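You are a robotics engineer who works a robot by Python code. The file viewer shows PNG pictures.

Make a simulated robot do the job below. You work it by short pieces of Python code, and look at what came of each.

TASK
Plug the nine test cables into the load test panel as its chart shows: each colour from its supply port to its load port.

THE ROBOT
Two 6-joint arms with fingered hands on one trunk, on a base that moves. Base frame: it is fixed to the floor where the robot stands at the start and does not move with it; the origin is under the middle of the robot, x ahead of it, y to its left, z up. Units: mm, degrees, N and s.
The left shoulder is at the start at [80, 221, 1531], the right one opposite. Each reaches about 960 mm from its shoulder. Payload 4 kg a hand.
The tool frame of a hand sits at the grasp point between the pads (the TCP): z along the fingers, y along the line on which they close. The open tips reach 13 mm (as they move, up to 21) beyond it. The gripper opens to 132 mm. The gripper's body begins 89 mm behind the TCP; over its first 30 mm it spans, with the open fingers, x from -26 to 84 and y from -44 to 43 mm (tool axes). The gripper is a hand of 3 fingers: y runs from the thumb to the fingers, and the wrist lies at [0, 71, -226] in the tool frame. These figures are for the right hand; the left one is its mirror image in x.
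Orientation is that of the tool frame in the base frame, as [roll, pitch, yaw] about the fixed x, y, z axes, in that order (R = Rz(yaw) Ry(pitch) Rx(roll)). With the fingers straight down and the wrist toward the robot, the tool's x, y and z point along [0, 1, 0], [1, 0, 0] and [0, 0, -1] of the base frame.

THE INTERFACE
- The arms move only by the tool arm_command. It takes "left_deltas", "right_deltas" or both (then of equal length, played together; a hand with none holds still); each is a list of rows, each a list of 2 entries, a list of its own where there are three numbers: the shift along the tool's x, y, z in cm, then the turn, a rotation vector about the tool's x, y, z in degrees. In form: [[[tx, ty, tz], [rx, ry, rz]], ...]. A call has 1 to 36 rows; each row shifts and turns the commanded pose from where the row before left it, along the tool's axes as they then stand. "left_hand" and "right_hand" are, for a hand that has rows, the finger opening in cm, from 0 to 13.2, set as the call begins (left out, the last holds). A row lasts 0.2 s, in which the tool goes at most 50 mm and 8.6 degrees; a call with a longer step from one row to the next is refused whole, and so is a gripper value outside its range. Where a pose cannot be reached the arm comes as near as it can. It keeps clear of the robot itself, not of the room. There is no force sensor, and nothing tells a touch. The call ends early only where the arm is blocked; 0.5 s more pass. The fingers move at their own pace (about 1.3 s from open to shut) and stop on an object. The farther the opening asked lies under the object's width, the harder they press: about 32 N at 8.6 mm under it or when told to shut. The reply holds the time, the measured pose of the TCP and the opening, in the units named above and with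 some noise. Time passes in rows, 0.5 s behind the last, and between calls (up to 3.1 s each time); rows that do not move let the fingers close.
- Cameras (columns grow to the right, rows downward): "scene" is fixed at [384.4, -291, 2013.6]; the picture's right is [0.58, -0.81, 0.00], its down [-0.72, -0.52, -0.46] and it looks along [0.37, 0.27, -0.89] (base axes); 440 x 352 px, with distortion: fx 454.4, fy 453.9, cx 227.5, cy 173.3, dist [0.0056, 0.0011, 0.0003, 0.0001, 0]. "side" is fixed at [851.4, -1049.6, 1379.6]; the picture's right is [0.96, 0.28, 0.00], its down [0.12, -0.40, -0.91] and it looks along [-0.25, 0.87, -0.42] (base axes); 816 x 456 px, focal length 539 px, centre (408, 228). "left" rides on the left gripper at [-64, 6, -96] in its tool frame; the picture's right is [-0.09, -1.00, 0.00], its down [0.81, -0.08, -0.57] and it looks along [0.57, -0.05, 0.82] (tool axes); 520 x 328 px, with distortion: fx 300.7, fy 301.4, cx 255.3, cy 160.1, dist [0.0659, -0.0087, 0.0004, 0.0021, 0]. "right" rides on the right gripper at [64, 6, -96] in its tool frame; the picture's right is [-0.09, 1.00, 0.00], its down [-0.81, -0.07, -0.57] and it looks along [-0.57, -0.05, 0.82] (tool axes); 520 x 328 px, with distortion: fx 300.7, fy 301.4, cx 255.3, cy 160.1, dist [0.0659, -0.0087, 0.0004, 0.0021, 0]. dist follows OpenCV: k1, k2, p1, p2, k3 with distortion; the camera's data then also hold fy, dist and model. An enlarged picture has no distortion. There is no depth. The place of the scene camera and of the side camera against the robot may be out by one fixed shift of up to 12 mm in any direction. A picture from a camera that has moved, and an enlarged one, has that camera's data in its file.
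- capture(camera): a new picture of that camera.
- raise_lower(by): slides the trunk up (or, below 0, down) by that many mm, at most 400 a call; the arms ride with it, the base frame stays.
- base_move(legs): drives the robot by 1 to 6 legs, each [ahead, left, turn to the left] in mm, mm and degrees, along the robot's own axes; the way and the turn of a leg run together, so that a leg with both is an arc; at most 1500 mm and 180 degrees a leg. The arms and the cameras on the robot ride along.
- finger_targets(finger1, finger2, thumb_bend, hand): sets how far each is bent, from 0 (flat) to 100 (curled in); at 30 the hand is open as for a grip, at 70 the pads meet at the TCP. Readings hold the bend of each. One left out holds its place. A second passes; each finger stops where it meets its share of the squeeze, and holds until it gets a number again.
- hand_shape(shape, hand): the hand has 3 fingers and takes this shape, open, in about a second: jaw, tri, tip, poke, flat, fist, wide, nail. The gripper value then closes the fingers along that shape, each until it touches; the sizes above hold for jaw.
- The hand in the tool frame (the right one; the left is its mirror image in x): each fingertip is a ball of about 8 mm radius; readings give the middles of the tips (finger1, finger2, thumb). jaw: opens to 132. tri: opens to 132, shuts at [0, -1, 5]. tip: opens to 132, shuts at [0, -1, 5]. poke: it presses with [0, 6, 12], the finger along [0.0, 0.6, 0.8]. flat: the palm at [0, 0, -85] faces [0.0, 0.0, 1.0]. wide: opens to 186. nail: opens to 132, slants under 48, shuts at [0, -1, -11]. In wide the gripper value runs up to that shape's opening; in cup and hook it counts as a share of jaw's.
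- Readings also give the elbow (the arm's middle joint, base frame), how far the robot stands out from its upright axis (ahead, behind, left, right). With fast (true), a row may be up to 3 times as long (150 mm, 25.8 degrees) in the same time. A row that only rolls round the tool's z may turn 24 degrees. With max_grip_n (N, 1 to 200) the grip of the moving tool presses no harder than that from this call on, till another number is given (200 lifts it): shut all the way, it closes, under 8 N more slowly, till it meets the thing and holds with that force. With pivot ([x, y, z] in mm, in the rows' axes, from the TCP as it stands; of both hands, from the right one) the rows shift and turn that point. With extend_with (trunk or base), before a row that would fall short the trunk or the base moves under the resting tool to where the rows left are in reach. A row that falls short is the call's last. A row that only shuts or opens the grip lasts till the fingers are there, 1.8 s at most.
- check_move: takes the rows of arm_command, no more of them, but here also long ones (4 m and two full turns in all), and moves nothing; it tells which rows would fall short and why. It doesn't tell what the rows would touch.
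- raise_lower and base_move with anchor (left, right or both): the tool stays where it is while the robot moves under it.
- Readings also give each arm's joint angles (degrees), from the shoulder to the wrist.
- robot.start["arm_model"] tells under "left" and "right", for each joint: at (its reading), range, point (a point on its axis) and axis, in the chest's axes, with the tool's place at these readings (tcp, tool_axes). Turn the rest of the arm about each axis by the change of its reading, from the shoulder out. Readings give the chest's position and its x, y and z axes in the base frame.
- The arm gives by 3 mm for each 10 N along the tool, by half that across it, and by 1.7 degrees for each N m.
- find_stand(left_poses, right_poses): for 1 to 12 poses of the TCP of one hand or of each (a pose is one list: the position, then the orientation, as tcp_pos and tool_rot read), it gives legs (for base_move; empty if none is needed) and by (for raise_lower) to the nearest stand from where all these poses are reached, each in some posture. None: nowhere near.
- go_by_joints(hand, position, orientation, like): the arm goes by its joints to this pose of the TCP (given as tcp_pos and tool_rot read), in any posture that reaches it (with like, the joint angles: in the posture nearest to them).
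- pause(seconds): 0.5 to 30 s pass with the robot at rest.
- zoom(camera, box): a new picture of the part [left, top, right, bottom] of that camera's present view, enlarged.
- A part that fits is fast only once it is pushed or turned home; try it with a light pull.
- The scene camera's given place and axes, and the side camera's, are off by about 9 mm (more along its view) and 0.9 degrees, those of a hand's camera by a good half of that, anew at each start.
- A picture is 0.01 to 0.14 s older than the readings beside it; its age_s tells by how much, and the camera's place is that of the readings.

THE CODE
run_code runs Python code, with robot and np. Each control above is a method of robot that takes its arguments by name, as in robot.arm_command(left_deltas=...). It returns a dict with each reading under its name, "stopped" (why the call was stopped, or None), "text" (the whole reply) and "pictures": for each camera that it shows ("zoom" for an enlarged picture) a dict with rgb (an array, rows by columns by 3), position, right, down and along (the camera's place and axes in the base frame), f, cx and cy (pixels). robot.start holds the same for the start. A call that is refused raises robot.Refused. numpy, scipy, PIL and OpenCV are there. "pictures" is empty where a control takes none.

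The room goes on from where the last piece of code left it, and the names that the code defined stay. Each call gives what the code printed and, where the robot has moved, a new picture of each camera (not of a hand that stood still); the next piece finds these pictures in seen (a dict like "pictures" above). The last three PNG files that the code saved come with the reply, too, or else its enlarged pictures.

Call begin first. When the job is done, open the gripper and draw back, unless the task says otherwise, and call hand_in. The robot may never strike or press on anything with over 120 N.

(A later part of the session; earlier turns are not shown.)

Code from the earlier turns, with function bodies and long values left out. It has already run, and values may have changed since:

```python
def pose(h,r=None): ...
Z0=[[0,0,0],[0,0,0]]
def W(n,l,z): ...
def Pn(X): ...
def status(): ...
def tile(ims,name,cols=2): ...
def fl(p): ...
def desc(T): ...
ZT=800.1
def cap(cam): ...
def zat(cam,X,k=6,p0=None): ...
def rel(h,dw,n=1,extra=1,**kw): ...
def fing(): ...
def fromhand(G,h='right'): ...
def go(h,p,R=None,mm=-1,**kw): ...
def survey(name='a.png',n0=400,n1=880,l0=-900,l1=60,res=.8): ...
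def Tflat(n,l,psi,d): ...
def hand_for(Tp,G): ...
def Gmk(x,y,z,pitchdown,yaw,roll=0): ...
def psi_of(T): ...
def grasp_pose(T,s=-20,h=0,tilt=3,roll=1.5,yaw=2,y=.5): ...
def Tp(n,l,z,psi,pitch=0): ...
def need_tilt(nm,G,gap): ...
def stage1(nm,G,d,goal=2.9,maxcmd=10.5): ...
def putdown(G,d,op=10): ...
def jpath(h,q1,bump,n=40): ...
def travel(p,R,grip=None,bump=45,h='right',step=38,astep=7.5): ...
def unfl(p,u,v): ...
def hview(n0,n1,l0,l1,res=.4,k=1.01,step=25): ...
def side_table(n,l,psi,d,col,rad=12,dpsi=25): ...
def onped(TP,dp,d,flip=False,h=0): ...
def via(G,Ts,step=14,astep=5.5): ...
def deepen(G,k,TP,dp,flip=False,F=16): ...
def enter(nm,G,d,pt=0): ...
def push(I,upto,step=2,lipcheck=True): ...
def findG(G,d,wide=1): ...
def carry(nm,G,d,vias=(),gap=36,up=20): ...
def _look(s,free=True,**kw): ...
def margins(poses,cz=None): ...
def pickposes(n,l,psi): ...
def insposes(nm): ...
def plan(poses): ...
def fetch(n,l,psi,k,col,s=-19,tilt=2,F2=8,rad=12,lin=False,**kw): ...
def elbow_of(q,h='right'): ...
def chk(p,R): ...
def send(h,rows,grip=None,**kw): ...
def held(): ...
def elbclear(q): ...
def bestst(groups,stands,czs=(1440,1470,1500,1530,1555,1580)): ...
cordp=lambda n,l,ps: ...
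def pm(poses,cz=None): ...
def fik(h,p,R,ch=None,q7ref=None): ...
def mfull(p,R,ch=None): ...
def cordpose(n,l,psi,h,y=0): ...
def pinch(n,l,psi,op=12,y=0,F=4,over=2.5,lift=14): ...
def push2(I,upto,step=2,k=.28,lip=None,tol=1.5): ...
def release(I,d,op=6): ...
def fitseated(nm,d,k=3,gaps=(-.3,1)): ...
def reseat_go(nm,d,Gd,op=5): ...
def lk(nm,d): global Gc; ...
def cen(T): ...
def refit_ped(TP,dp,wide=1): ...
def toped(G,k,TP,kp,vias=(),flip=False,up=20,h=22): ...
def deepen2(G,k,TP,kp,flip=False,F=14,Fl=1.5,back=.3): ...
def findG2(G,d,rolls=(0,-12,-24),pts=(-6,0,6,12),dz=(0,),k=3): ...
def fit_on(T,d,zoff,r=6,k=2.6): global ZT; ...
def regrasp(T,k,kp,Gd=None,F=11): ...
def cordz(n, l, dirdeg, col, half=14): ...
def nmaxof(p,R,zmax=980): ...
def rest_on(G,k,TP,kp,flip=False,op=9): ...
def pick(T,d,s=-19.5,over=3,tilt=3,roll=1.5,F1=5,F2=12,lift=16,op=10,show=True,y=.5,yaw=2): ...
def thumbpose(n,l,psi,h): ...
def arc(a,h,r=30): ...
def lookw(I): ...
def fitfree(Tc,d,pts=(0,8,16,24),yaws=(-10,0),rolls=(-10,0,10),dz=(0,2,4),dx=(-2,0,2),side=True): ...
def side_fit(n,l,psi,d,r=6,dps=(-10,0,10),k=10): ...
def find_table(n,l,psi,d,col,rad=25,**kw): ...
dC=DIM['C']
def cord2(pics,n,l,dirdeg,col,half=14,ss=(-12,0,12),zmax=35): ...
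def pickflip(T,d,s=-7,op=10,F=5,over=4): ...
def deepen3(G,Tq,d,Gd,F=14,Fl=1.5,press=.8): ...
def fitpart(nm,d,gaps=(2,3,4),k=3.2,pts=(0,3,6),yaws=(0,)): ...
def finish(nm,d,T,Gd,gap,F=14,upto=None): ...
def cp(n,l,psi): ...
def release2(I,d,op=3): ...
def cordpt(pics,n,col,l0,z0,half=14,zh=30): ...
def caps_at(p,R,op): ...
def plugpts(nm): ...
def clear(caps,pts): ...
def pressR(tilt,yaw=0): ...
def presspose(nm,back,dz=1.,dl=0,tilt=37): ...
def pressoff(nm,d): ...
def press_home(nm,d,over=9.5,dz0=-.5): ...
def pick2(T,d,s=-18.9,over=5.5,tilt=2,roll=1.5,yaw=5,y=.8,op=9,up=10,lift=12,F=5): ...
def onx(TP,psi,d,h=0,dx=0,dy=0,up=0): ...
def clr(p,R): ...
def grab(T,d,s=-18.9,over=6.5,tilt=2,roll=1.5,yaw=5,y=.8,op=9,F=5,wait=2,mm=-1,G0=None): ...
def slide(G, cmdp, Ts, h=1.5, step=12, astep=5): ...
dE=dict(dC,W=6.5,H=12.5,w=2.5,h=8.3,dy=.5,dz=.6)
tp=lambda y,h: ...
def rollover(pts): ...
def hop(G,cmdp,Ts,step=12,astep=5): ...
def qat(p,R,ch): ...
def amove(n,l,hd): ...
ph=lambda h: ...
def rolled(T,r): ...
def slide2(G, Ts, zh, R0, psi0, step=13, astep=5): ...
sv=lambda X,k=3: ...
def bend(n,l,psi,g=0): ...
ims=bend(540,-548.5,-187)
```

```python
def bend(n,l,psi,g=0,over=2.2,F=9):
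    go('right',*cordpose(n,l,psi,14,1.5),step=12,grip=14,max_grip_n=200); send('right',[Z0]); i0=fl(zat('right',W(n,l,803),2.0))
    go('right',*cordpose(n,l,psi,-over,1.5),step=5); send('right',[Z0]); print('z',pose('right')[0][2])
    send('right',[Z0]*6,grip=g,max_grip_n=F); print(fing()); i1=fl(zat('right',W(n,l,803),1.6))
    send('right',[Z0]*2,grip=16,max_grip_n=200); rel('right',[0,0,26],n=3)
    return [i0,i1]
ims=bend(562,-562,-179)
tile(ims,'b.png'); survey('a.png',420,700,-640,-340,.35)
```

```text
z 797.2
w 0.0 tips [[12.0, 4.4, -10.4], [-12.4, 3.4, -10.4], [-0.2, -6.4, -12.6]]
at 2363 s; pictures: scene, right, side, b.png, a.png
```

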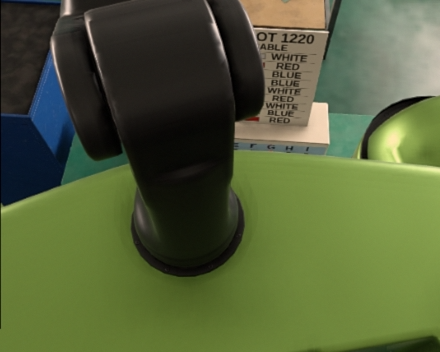

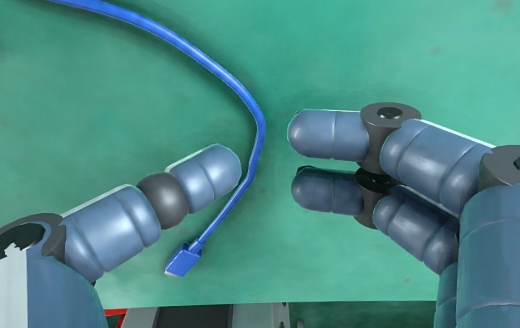

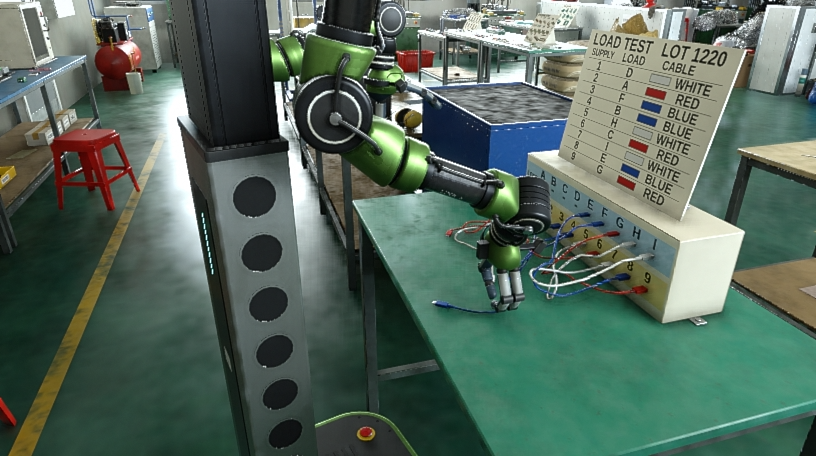

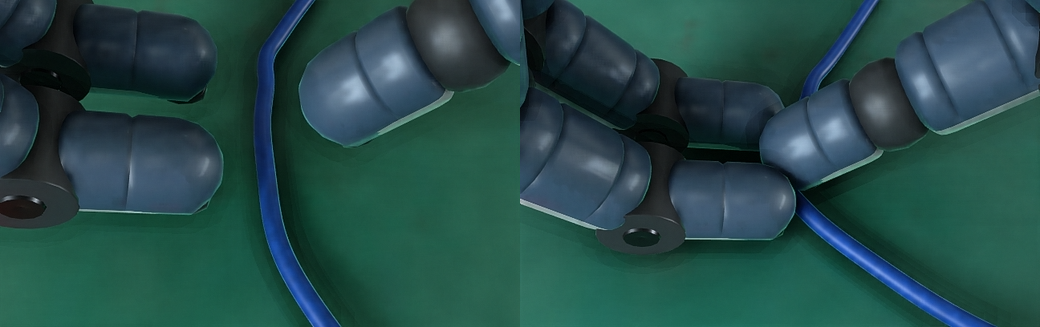

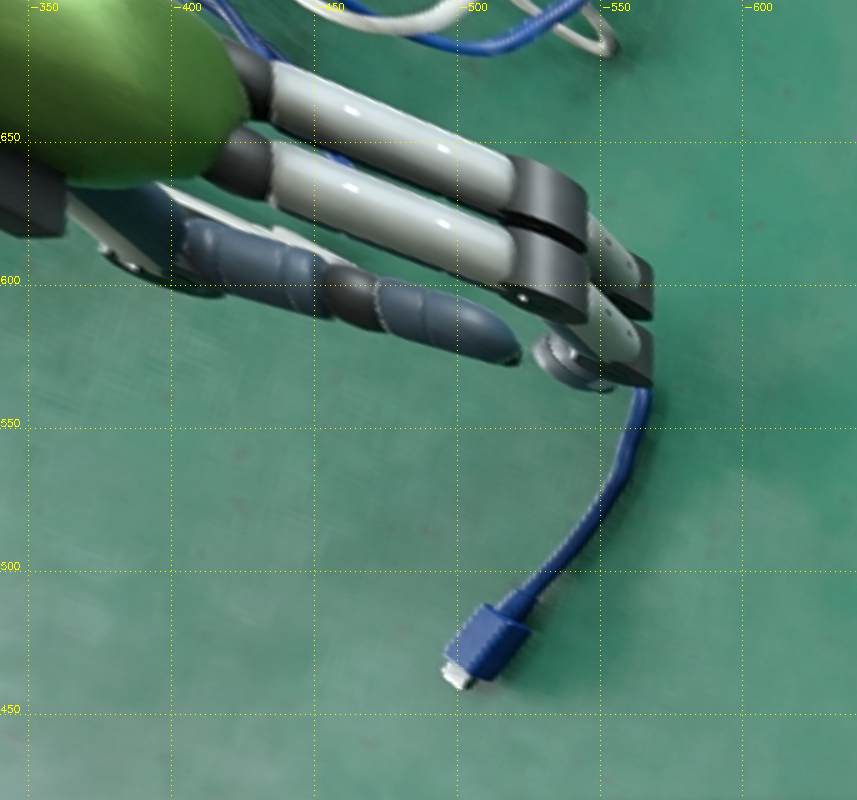

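```python
print([qat(*cordpose(516,-548,-215,h),None) for h in (28,-2)])
go('right',*cordpose(516,-548,-213,26),step=15)
ims=bend(516,-548,-213)
go('right',*cordpose(560,-520,-150,40),step=20); send('right',[Z0])
tile(ims,'b.png'); survey('a.png',420,700,-640,-340,.35)
```

```text
[(array([  6., -34.,   0.,  96.,  45., -43., 104.]), 11), (array([  6., -31.,   0.,  89.,  49., -40.,  99.]), 12)]
Traceback (most recent call last):
  File "code439", line 2, in <module>
    go('right',*cordpose(516,-548,-213,26),step=15)
    ~~^^^^^^^^^^^^^^^^^^^^^^^^^^^^^^^^^^^^^^^^^^^^^
  File "code33", line 12, in go
    if m<mm: raise RuntimeError('UNREACHABLE margin %.1f q %s'%(m,q.round()))
             ^^^^^^^^^^^^^^^^^^^^^^^^^^^^^^^^^^^^^^^^^^^^^^^^^^^^^^^^^^^^^^^^
RuntimeError: UNREACHABLE margin -1.4 q [  7. -33.   0.  95.  46. -45. 101.]
at 2363 s; pictures: none, as the robot has not moved
```

```python
go('right',*cordpose(516,-548,-213,26),step=15,mm=-5)
ims=bend(516,-548,-213)
go('right',*cordpose(560,-520,-150,40),step=20,mm=-5); send('right',[Z0])
tile(ims,'b.png'); survey('a.png',420,700,-640,-340,.35)
```

```text
z 797.3
w 0.0 tips [[12.9, 3.8, -9.6], [-12.1, 4.2, -11.1], [-0.3, -4.5, -11.3]]
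at 2376 s; pictures: scene, right, side, b.png, a.png
```

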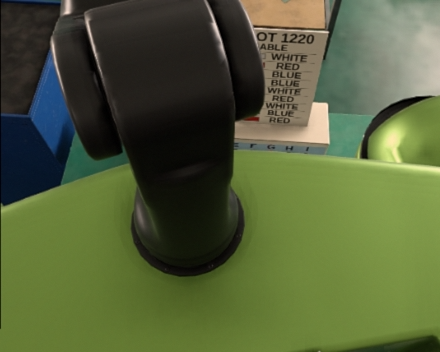

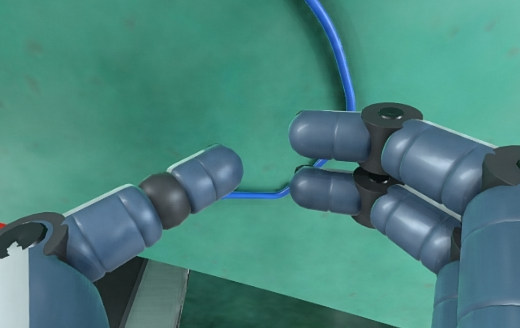

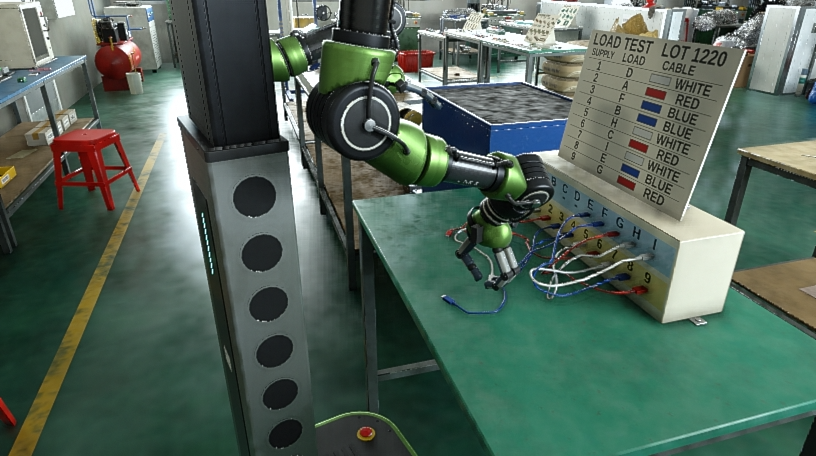

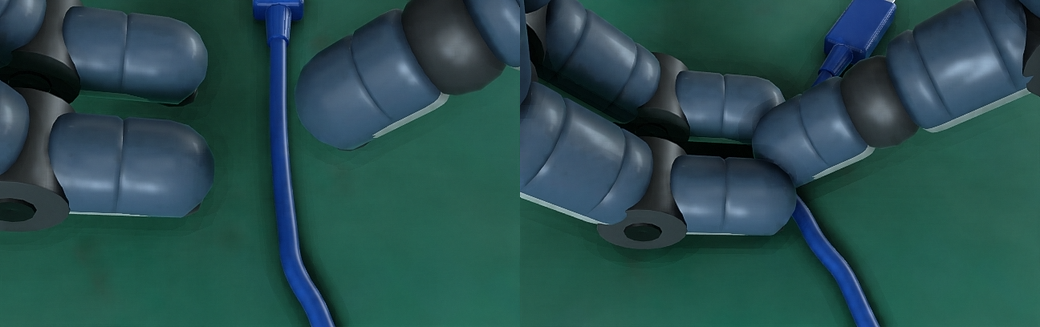

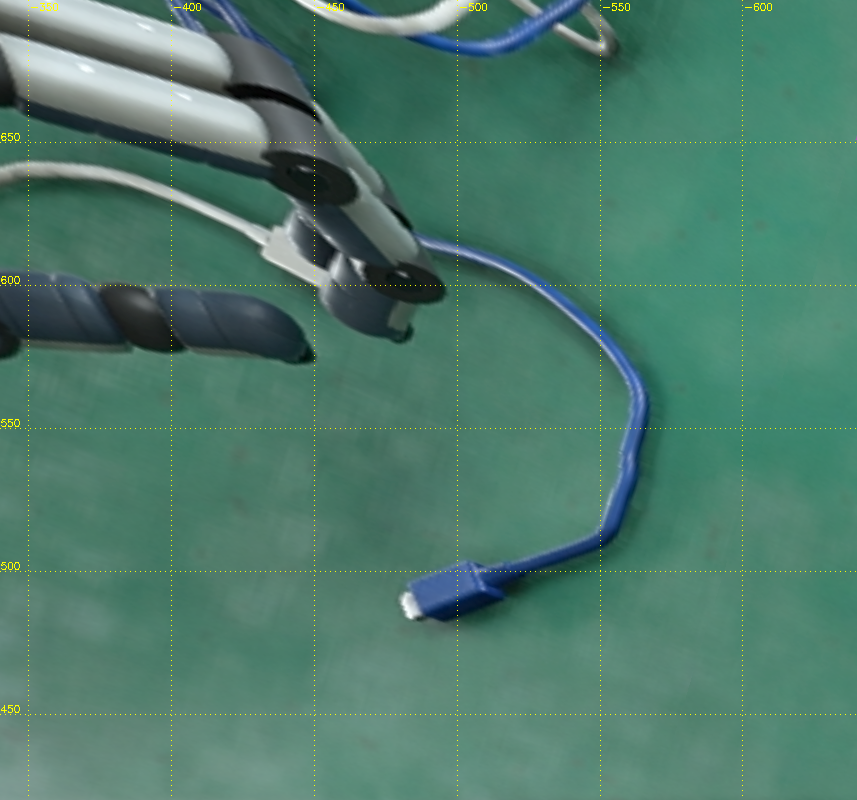

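```python
status()
survey('a.png')
import inspect
```

```text
left [ 520.54 -156.92 1070.  ] [147.6, -0.2, 130.2] w 131.8 q [-4.9, -29.1, 0.0, 136.9, -0.2, -115.4, -0.2]
right [ 559.7  -518.85  836.9 ] [179.9, 1.0, 62.1] w 15.3 q [1.6, -18.3, 0.0, 89.5, 37.2, -87.4, 64.6]
base [433.0, -228.4, 45.1] chest [434.0, -228.6, 1576.8] t 2375.7
at 2376 s; pictures: a.png
```

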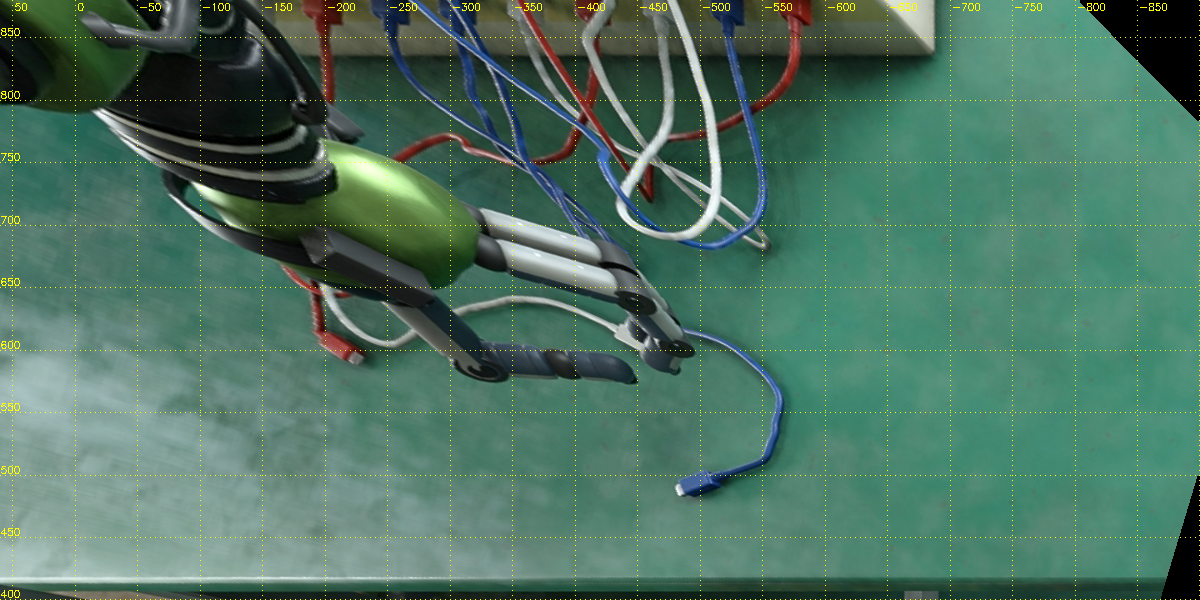

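```python
print(dC,dE)
T,i0=side_fit(493,-500,105,dC)
tile([i0,sv(W(590,-470,803),4),cap('right')['rgb']],'a.png')
```

```text
{'L': 24, 'W': 12.5, 'H': 6.5, 'r': 1.5, 'T': 6.3, 'w': 8.3, 'h': 2.5, 'tl': 1.8, 'dy': 0.6, 'dz': 0.5, 'RL': 12, 'r1': 3.1, 'r2': 2.3} {'L': 24, 'W': 6.5, 'H': 12.5, 'r': 1.5, 'T': 6.3, 'w': 2.5, 'h': 8.3, 'tl': 1.8, 'dy': 0.5, 'dz': 0.6, 'RL': 12, 'r1': 3.1, 'r2': 2.3}
pos [ 488.65 -489.53  803.35] yaw 110.9 pitch(up+) 0.0 roll 0.1 [0.96]
at 2376 s; pictures: a.png
```

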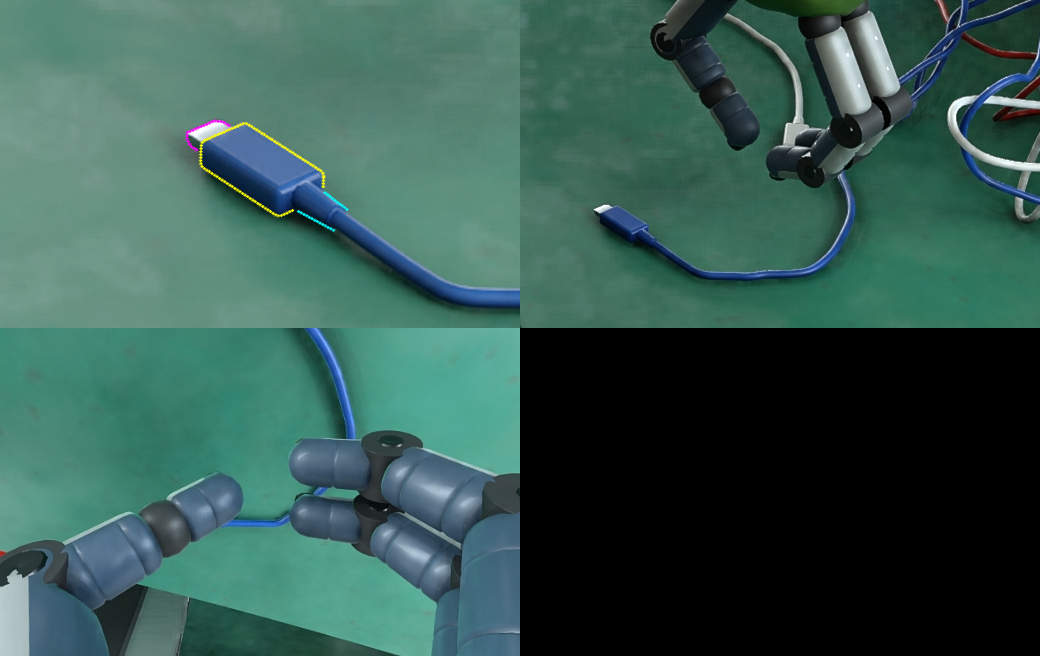

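```python
TB=T
for yaw,s in ((182,-7.8),(175,-7.8),(5,-19)):
    print(yaw,[qat(*grasp_pose(TB,s,h,1.5,1.5,yaw,-.5),None) for h in (16,-6)])
for n,l,ps in ((520,-470,95),(560,-450,75),(580,-440,65)):
    Tt=Tflat(n,l,ps,dC); print(n,l,ps,qat(*grasp_pose(Tt,-7.8,-6,1.5,1.5,182,-.5),None))
```

```text
182 [(array([ -27.,  -14.,    0.,   81.,   11., -108.,   17.]), 7), (array([ -27.,  -12.,    0.,   75.,   11., -104.,   16.]), 11)]
175 [(array([ -25.,  -14.,    0.,   81.,   14., -107.,   22.]), 8), (array([ -25.,  -12.,    0.,   76.,   14., -103.,   21.]), 12)]
5 [(array([ -39.,  -34.,    0.,   93.,  -39.,  -25., -123.]), 10), (array([ -39.,  -32.,    0.,   88.,  -44.,  -23., -118.]), 8)]
520 -470 95 (array([ -22.,   -8.,    0.,   71.,   18., -102.,   26.]), 13)
560 -450 75 (array([-17.,  -3.,   0.,  67.,  26., -97.,  39.]), 18)
580 -440 65 (array([-15.,  -1.,   0.,  65.,  30., -93.,  45.]), 19)
at 2376 s; pictures: none, as the robot has not moved
```

```python
rel('right',[0,0,15],n=2)
T1,G,cmdp,ims=grab(TB,dC,s=-7.8,yaw=182,tilt=1.5,y=-.5,over=6)
tile(ims+[sv(W(560,-470,803),3)],'a.png')
```

```text
on ped pos [ 488.87 -489.82  803.33] yaw 110.9 pitch(up+) -0.3 roll -0.1 [0.97] inhand [ 7.49 -0.17 11.81] rot(roll,pitch,yaw in plug axes) [  1.6   -2.54 178.03]
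on ped pos [ 489.52 -488.92  803.33] yaw 110.8 pitch(up+) -0.4 roll -0.0 [0.98] inhand [ 7.78 -0.12 -1.81] rot(roll,pitch,yaw in plug axes) [  1.46  -2.33 178.1 ]
on ped pos [ 487.8  -487.38  803.22] yaw 110.8 pitch(up+) 0.3 roll -0.0 [0.9] inhand [ 8.44 -0.36 -7.2 ] rot(roll,pitch,yaw in plug axes) [  2.61  -2.79 177.94]
down z 796.2
inhand [ 7.14 -1.84 -6.31] rot(roll,pitch,yaw in plug axes) [  0.08  -2.42 176.68] [0.96] w 11.7 tips [[11.9, 10.9, -11.7], [-13.2, 10.0, -12.0], [0.0, -15.2, -13.5]]
at 2384 s; pictures: scene, right, side, a.png
```

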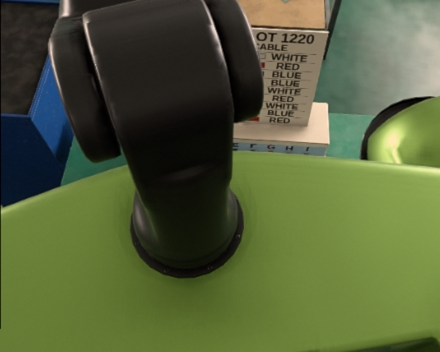

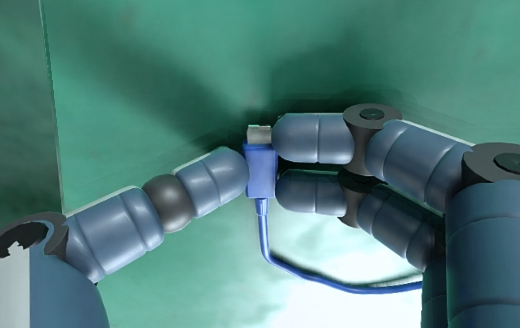

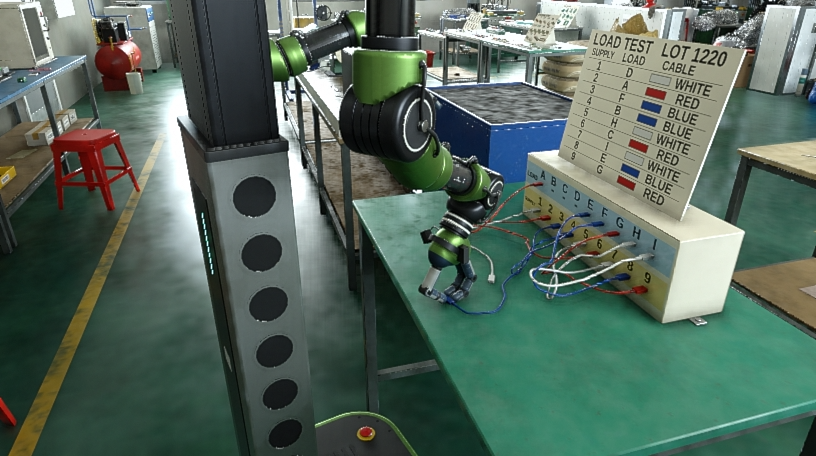

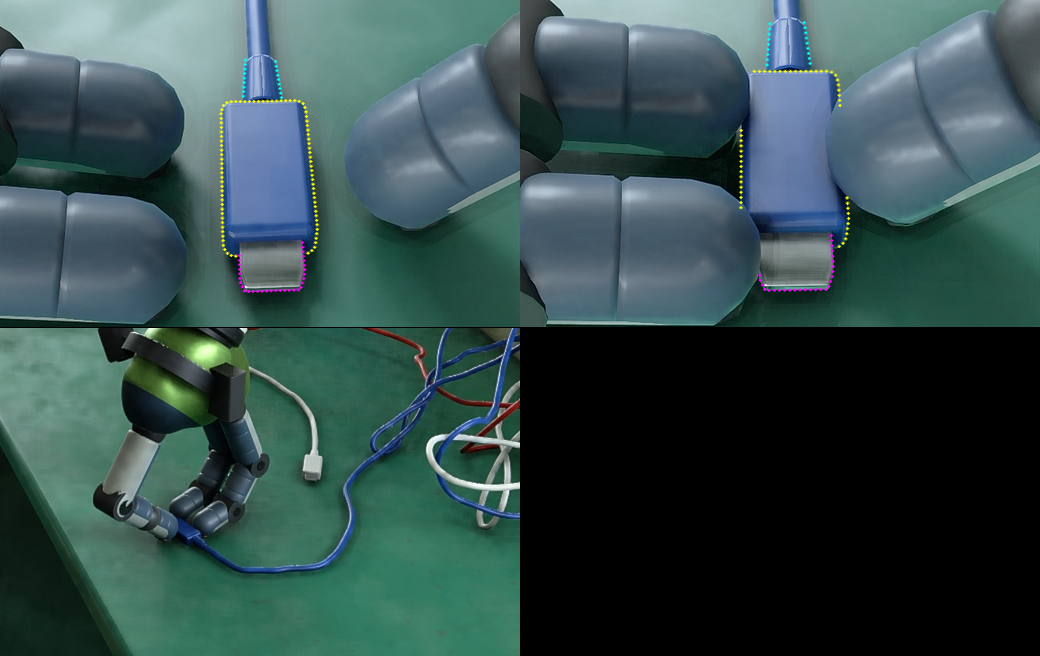

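```python
slide(G,cmdp,[Tflat(510,-470,100,dC),Tflat(535,-455,88,dC),Tflat(550,-440,78,dC)])
G2,q,im=findG(G,dC,.8)
tile([im,sv(W(570,-470,803),3)],'a.png')
```

```text
[ 551.52 -447.4   796.4 ] w 10.2 tips [[12.2, 9.7, -10.2], [-11.9, 12.0, -11.0], [-0.5, -13.6, -12.7]]
inhand [ 7.43 -1.71 -5.98] rot(roll,pitch,yaw in plug axes) [  0.78  -2.6  177.04] [0.85] w 10.2 tips [[12.2, 9.7, -10.2], [-11.9, 12.0, -11.0], [-0.5, -13.6, -12.7]]
at 2387 s; pictures: scene, right, side, a.png
```

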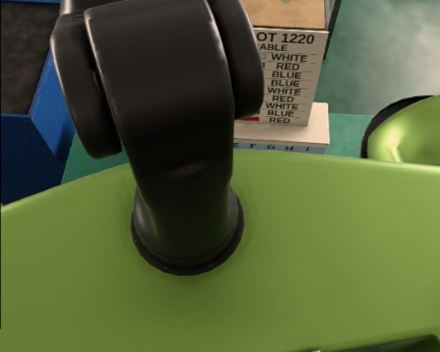

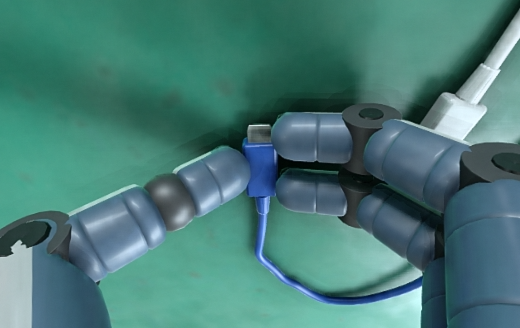

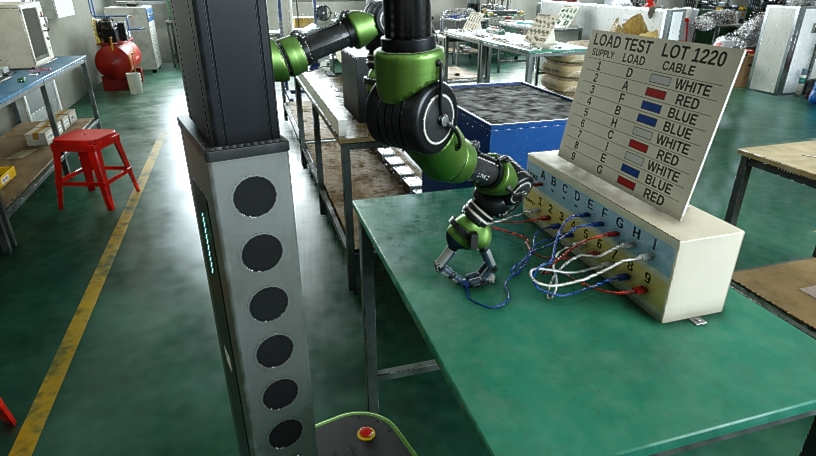

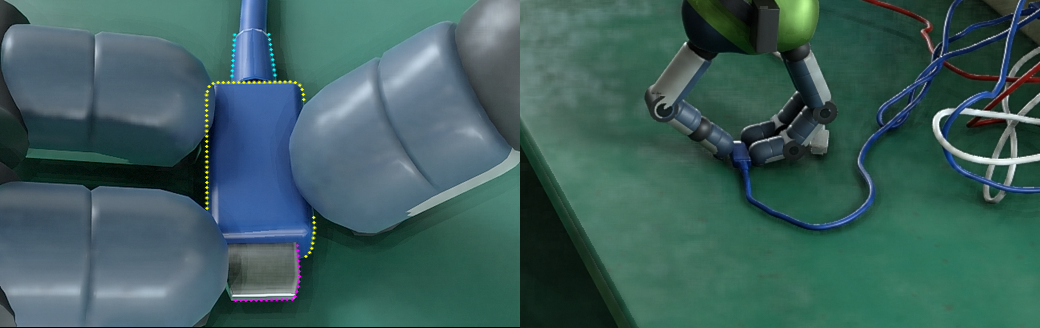

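```python
rel('right',[0,0,-1.5],n=1)
send('right',[Z0]*2,grip=dC['W']+8,max_grip_n=200); rel('right',[0,0,26],n=3)
TB,q,i0=fit_on(Tflat(550,-440,78,dC),dC,0,r=8)
tile([i0,sv(W(570,-470,803),3)],'a.png')
```

```text
on ped pos [ 546.7  -447.68  803.34] yaw 66.5 pitch(up+) -0.1 roll -0.1 [0.52] inhand [-1.38 -3.17 17.28] rot(roll,pitch,yaw in plug axes) [  2.29  -1.69 165.08]
at 2390 s; pictures: scene, right, side, a.png
```

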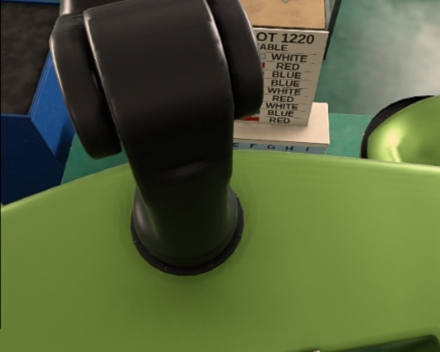

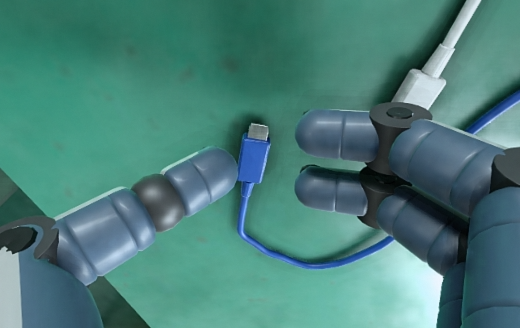

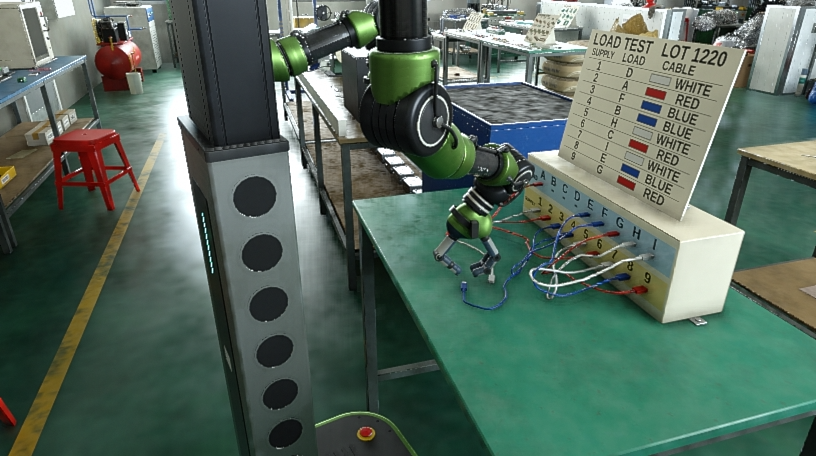

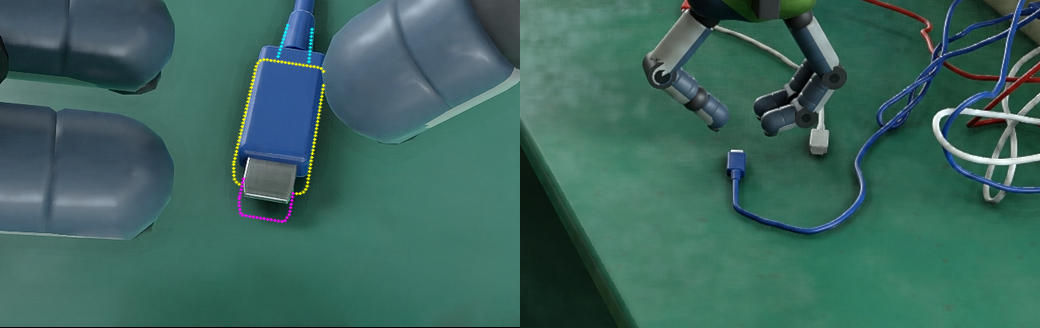

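```python
TB,q,i0=fit_on(Tflat(545,-453,67,dC),dC,0,r=6)
TW,i1=side_fit(608,-448,-118,dC)
go('right',*grasp_pose(TW,-19.2,32,2,1.5,5,.8),step=15,astep=7); send('right',[Z0])
TW,q,i2=fit_on(TW,dC,0,r=4)
tile([i0,i1,i2,hview(500,660,-560,-360,.5)],'a.png')
```

```text
on ped pos [ 545.34 -450.93  803.34] yaw 66.2 pitch(up+) 0.1 roll -0.0 [0.96] inhand [-4.8  -4.02 17.39] rot(roll,pitch,yaw in plug axes) [  2.52  -1.62 164.78]
pos [ 602.51 -459.81  803.35] yaw -118.6 pitch(up+) -0.0 roll 0.0 [0.82]
on ped pos [ 602.08 -459.88  803.39] yaw -118.5 pitch(up+) 0.1 roll 0.0 [0.97] inhand [-17.74  -1.35  27.96] rot(roll,pitch,yaw in plug axes) [ 1.5   2.14 -4.98]
at 2393 s; pictures: scene, right, side, a.png
```

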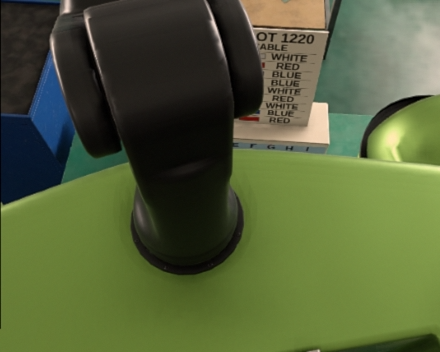

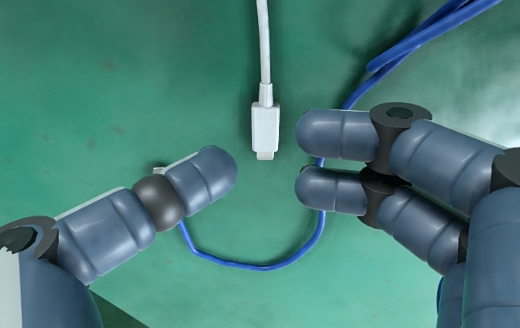

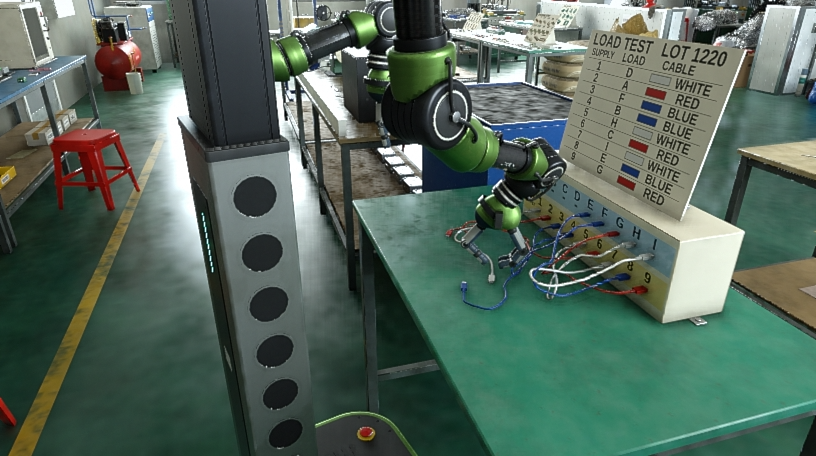

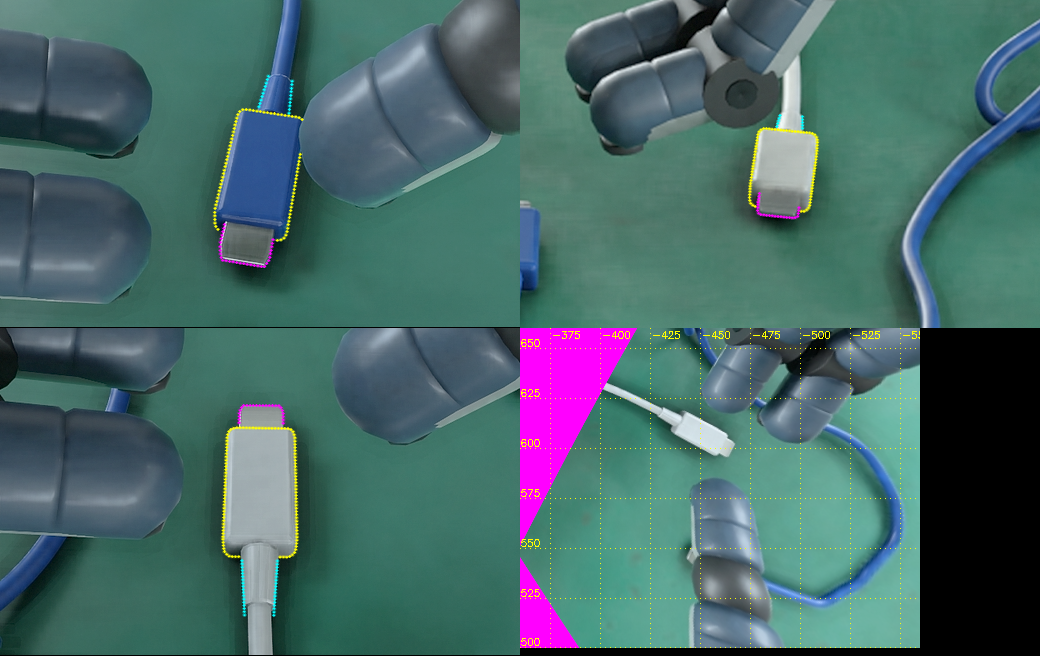

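```python
T1,G,cmdp,ims=grab(TW,dC,s=-19.2)
tile(ims+[sv(W(590,-460,803),4)],'a.png')
```

```text
on ped pos [ 601.67 -460.35  803.29] yaw -118.5 pitch(up+) -0.1 roll 0.0 [0.95] inhand [-19.06  -2.72  11.63] rot(roll,pitch,yaw in plug axes) [ 1.51  2.38 -4.97]
on ped pos [ 602.67 -461.15  803.39] yaw -118.5 pitch(up+) 0.1 roll -0.0 [1.0] inhand [-18.68  -2.85  -0.17] rot(roll,pitch,yaw in plug axes) [ 1.1   1.93 -4.99]
on ped pos [ 602.61 -459.8   803.32] yaw -118.6 pitch(up+) -0.1 roll -0.0 [1.0] inhand [-18.58  -1.65  -5.32] rot(roll,pitch,yaw in plug axes) [ 1.54  1.55 -5.15]
down z 797.5
inhand [-19.34  -2.83  -5.98] rot(roll,pitch,yaw in plug axes) [ 2.07  1.98 -7.31] [0.98] w 8.3 tips [[12.5, 10.4, -10.9], [-11.5, 11.0, -10.9], [-0.2, -12.5, -13.2]]
at 2399 s; pictures: scene, right, side, a.png
```

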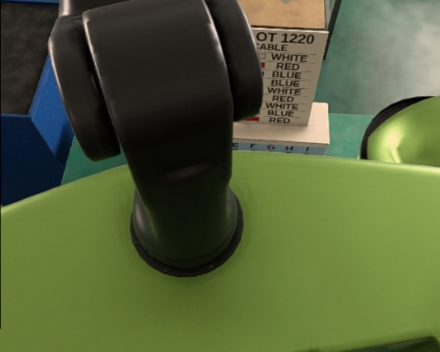

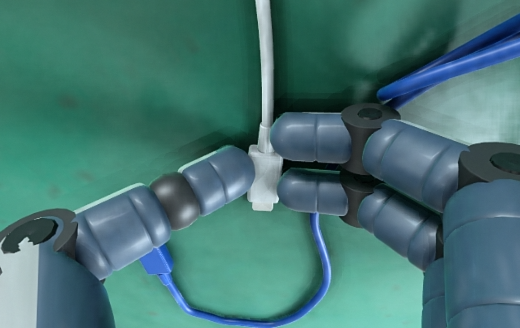

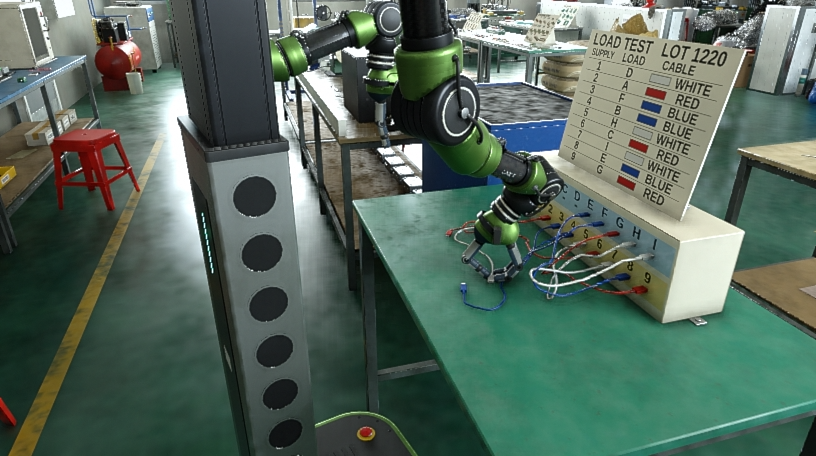

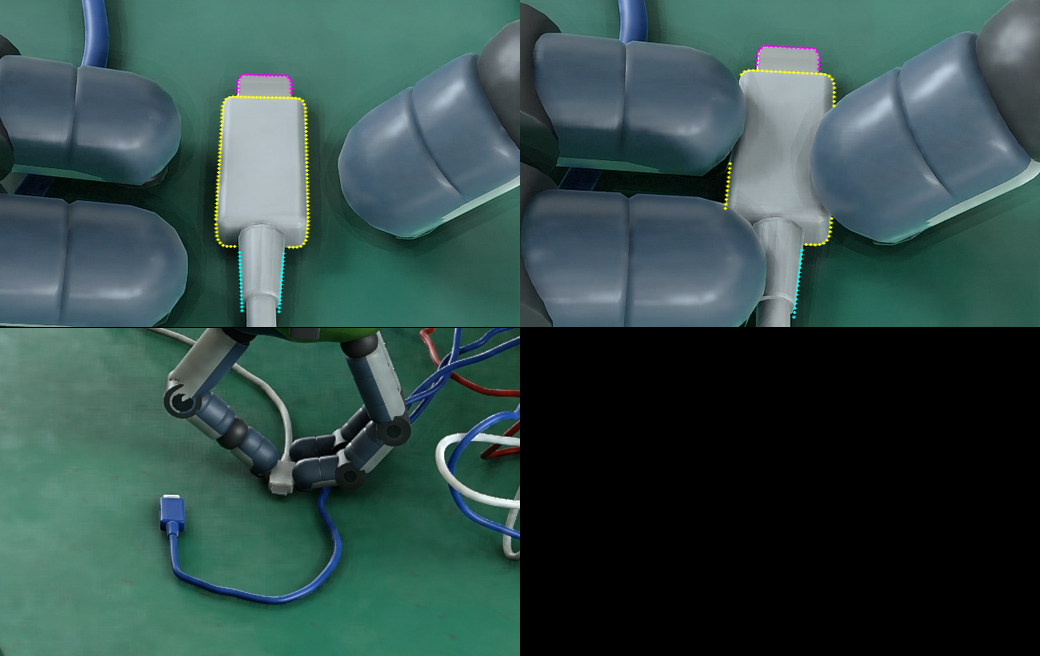

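```python
Tt=onx(TB,-135,dC,h=4); pt=Pn(Tt[0]); print(pt)
T0=fromhand(G); p0=Pn(T0[0])
Ts=[Tp(p0[0],p0[1],pt[2],psi_of(T0)),Tp(pt[0]+25,pt[1]+2,pt[2],-130),Tp(pt[0]-28,pt[1]+4,pt[2],-142),Tt]
print([qat(*hand_for(t,G),None)[1] for t in Ts])
hop(G,cmdp,Ts)
G2,q,im=findG(G,dC,.8)
tile([im,sv(W(545,-460,808),8),sv(W(590,-420,803),3)],'a.png')
```

```text
[ 532.01 -470.4   813.85]
[19, 22, 27, 25]
[ 545.52 -458.05  808.7 ] [ 545.76 -456.84  807.14] w 6.9 tips [[12.5, 10.4, -10.9], [-11.5, 11.0, -10.9], [-0.8, -11.8, -12.6]]
inhand [-19.35  -2.79  -5.59] rot(roll,pitch,yaw in plug axes) [ 2.74 -0.13 -7.58] [0.9] w 6.9 tips [[12.5, 10.4, -10.9], [-11.5, 11.0, -10.9], [-0.8, -11.8, -12.6]]
at 2402 s; pictures: scene, right, side, a.png
```

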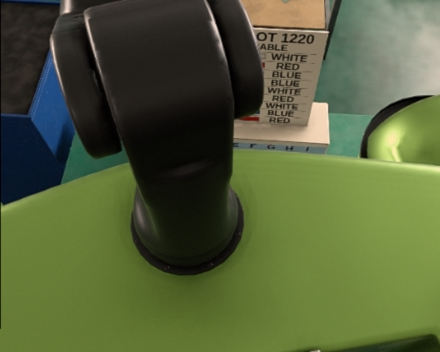

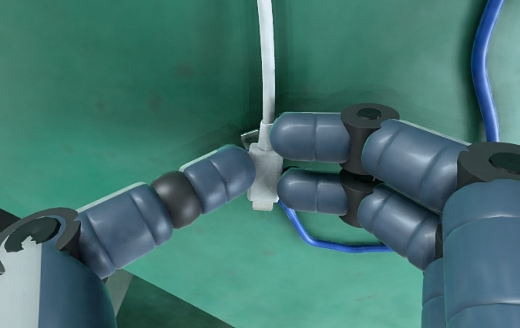

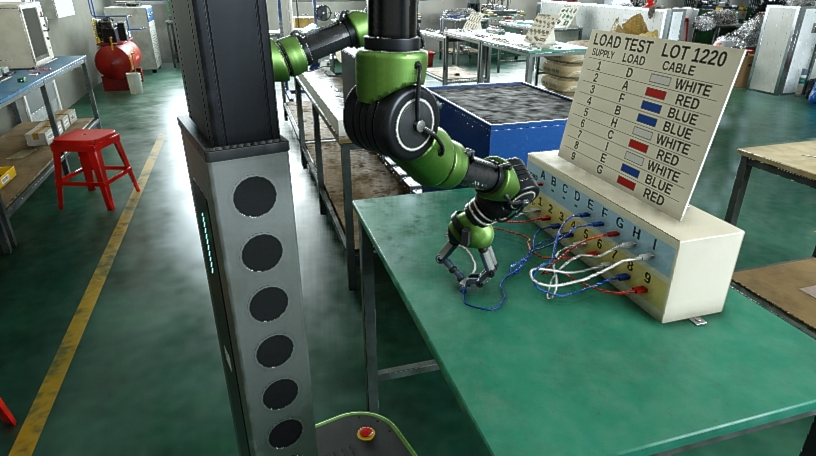

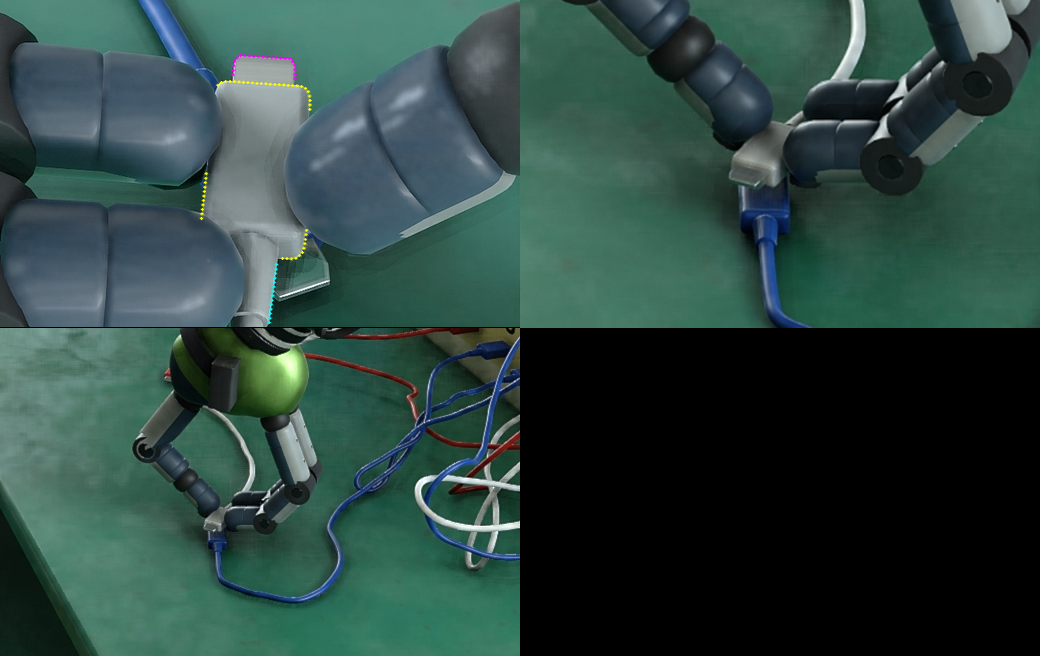

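```python
G=G2; Tc=fromhand(G); print(desc(Tc))
dz=(ZT+6.5+3.25-.3)-(Tc[0]+Tc[1]@[-12,0,0])[2]; print(dz)
rel('right',[0,0,dz],n=3)
send('right',[Z0]*2,grip=0,max_grip_n=1.5)
send('right',[Z0]*2,grip=dC['W']+6,max_grip_n=200)
T,q,i0=fit_on(onx(TB,-135,dC),dC,6.5,r=5)
tile([i0,sv(W(545,-460,808),8)],'a.png')
```

```text
pos [ 531.73 -471.54  815.1 ] yaw -135.6 pitch(up+) 2.3 roll 0.7
-5.06502929383646
on ped pos [ 534.89 -473.57  809.88] yaw -128.2 pitch(up+) 0.3 roll -0.1 [0.99] inhand [-18.36  -0.44  -6.4 ] rot(roll,pitch,yaw in plug axes) [ 2.1   1.83 -0.12]
at 2405 s; pictures: scene, right, side, a.png
```

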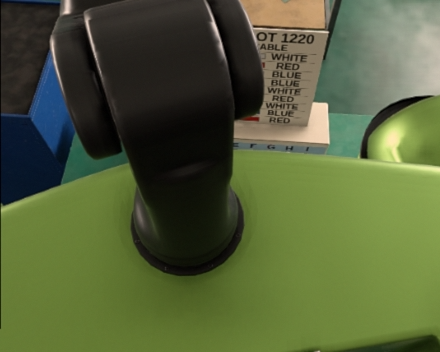

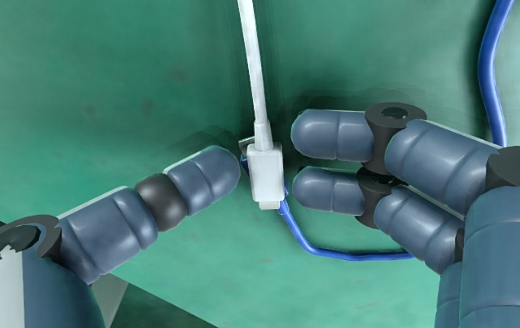

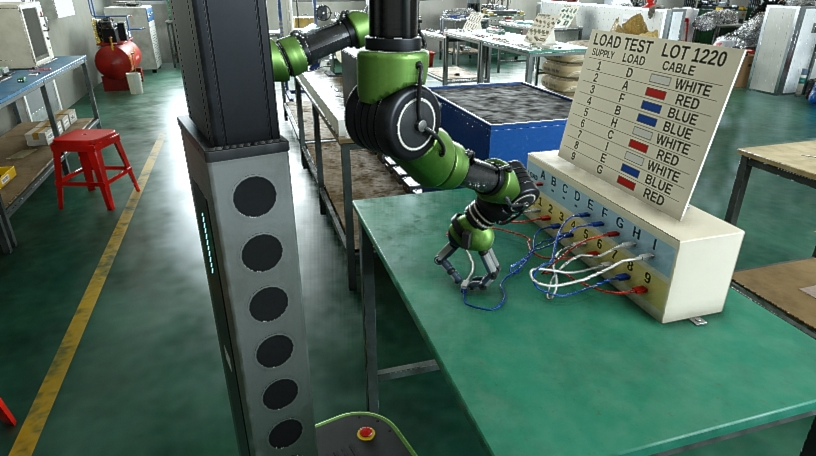

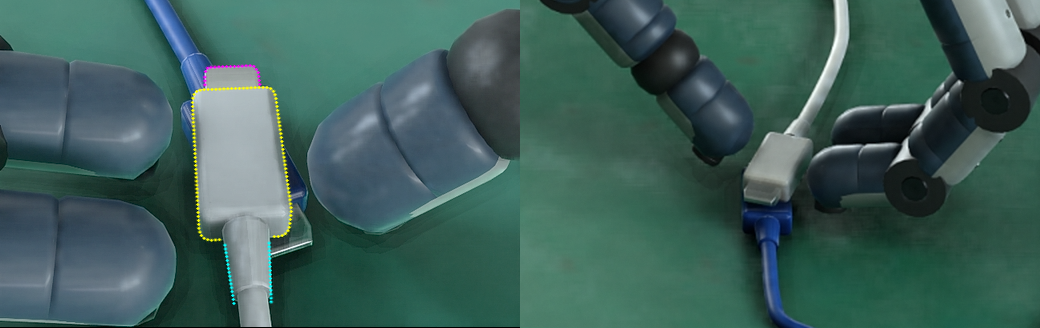

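```python
G,q,ims=regrasp(T,'C','C',Gmk(-20.1,-1.6,-9.7,5.5,-3,-3))
tile(ims[:2]+ims[3:]+[sv(W(545,-460,815),6)],'a.png')
```

```text
on ped pos [ 534.67 -474.03  809.84] yaw -128.0 pitch(up+) 0.1 roll -0.0 [1.0] inhand [-19.95  -1.06  -9.16] rot(roll,pitch,yaw in plug axes) [-2.98  5.18 -3.06]
inhand [-19.56  -1.99  -9.76] rot(roll,pitch,yaw in plug axes) [-3.04  5.93 -4.73] [0.97] w 7.5 tips [[11.7, 10.0, -10.4], [-11.6, 11.9, -10.8], [0.0, -13.1, -11.9]]
inhand [-19.56  -2.04  -9.59] rot(roll,pitch,yaw in plug axes) [-2.86  6.13 -5.05] [0.96] w 7.3 tips [[11.7, 10.0, -10.4], [-11.6, 11.9, -10.8], [0.0, -13.1, -11.9]]
inhand [-19.48  -1.94  -9.6 ] rot(roll,pitch,yaw in plug axes) [-2.52  7.14 -5.5 ] [0.98] w 6.7 tips [[11.7, 10.0, -10.4], [-11.8, 11.6, -10.9], [-0.2, -12.6, -12.9]]
at 2410 s; pictures: scene, right, side, a.png
```

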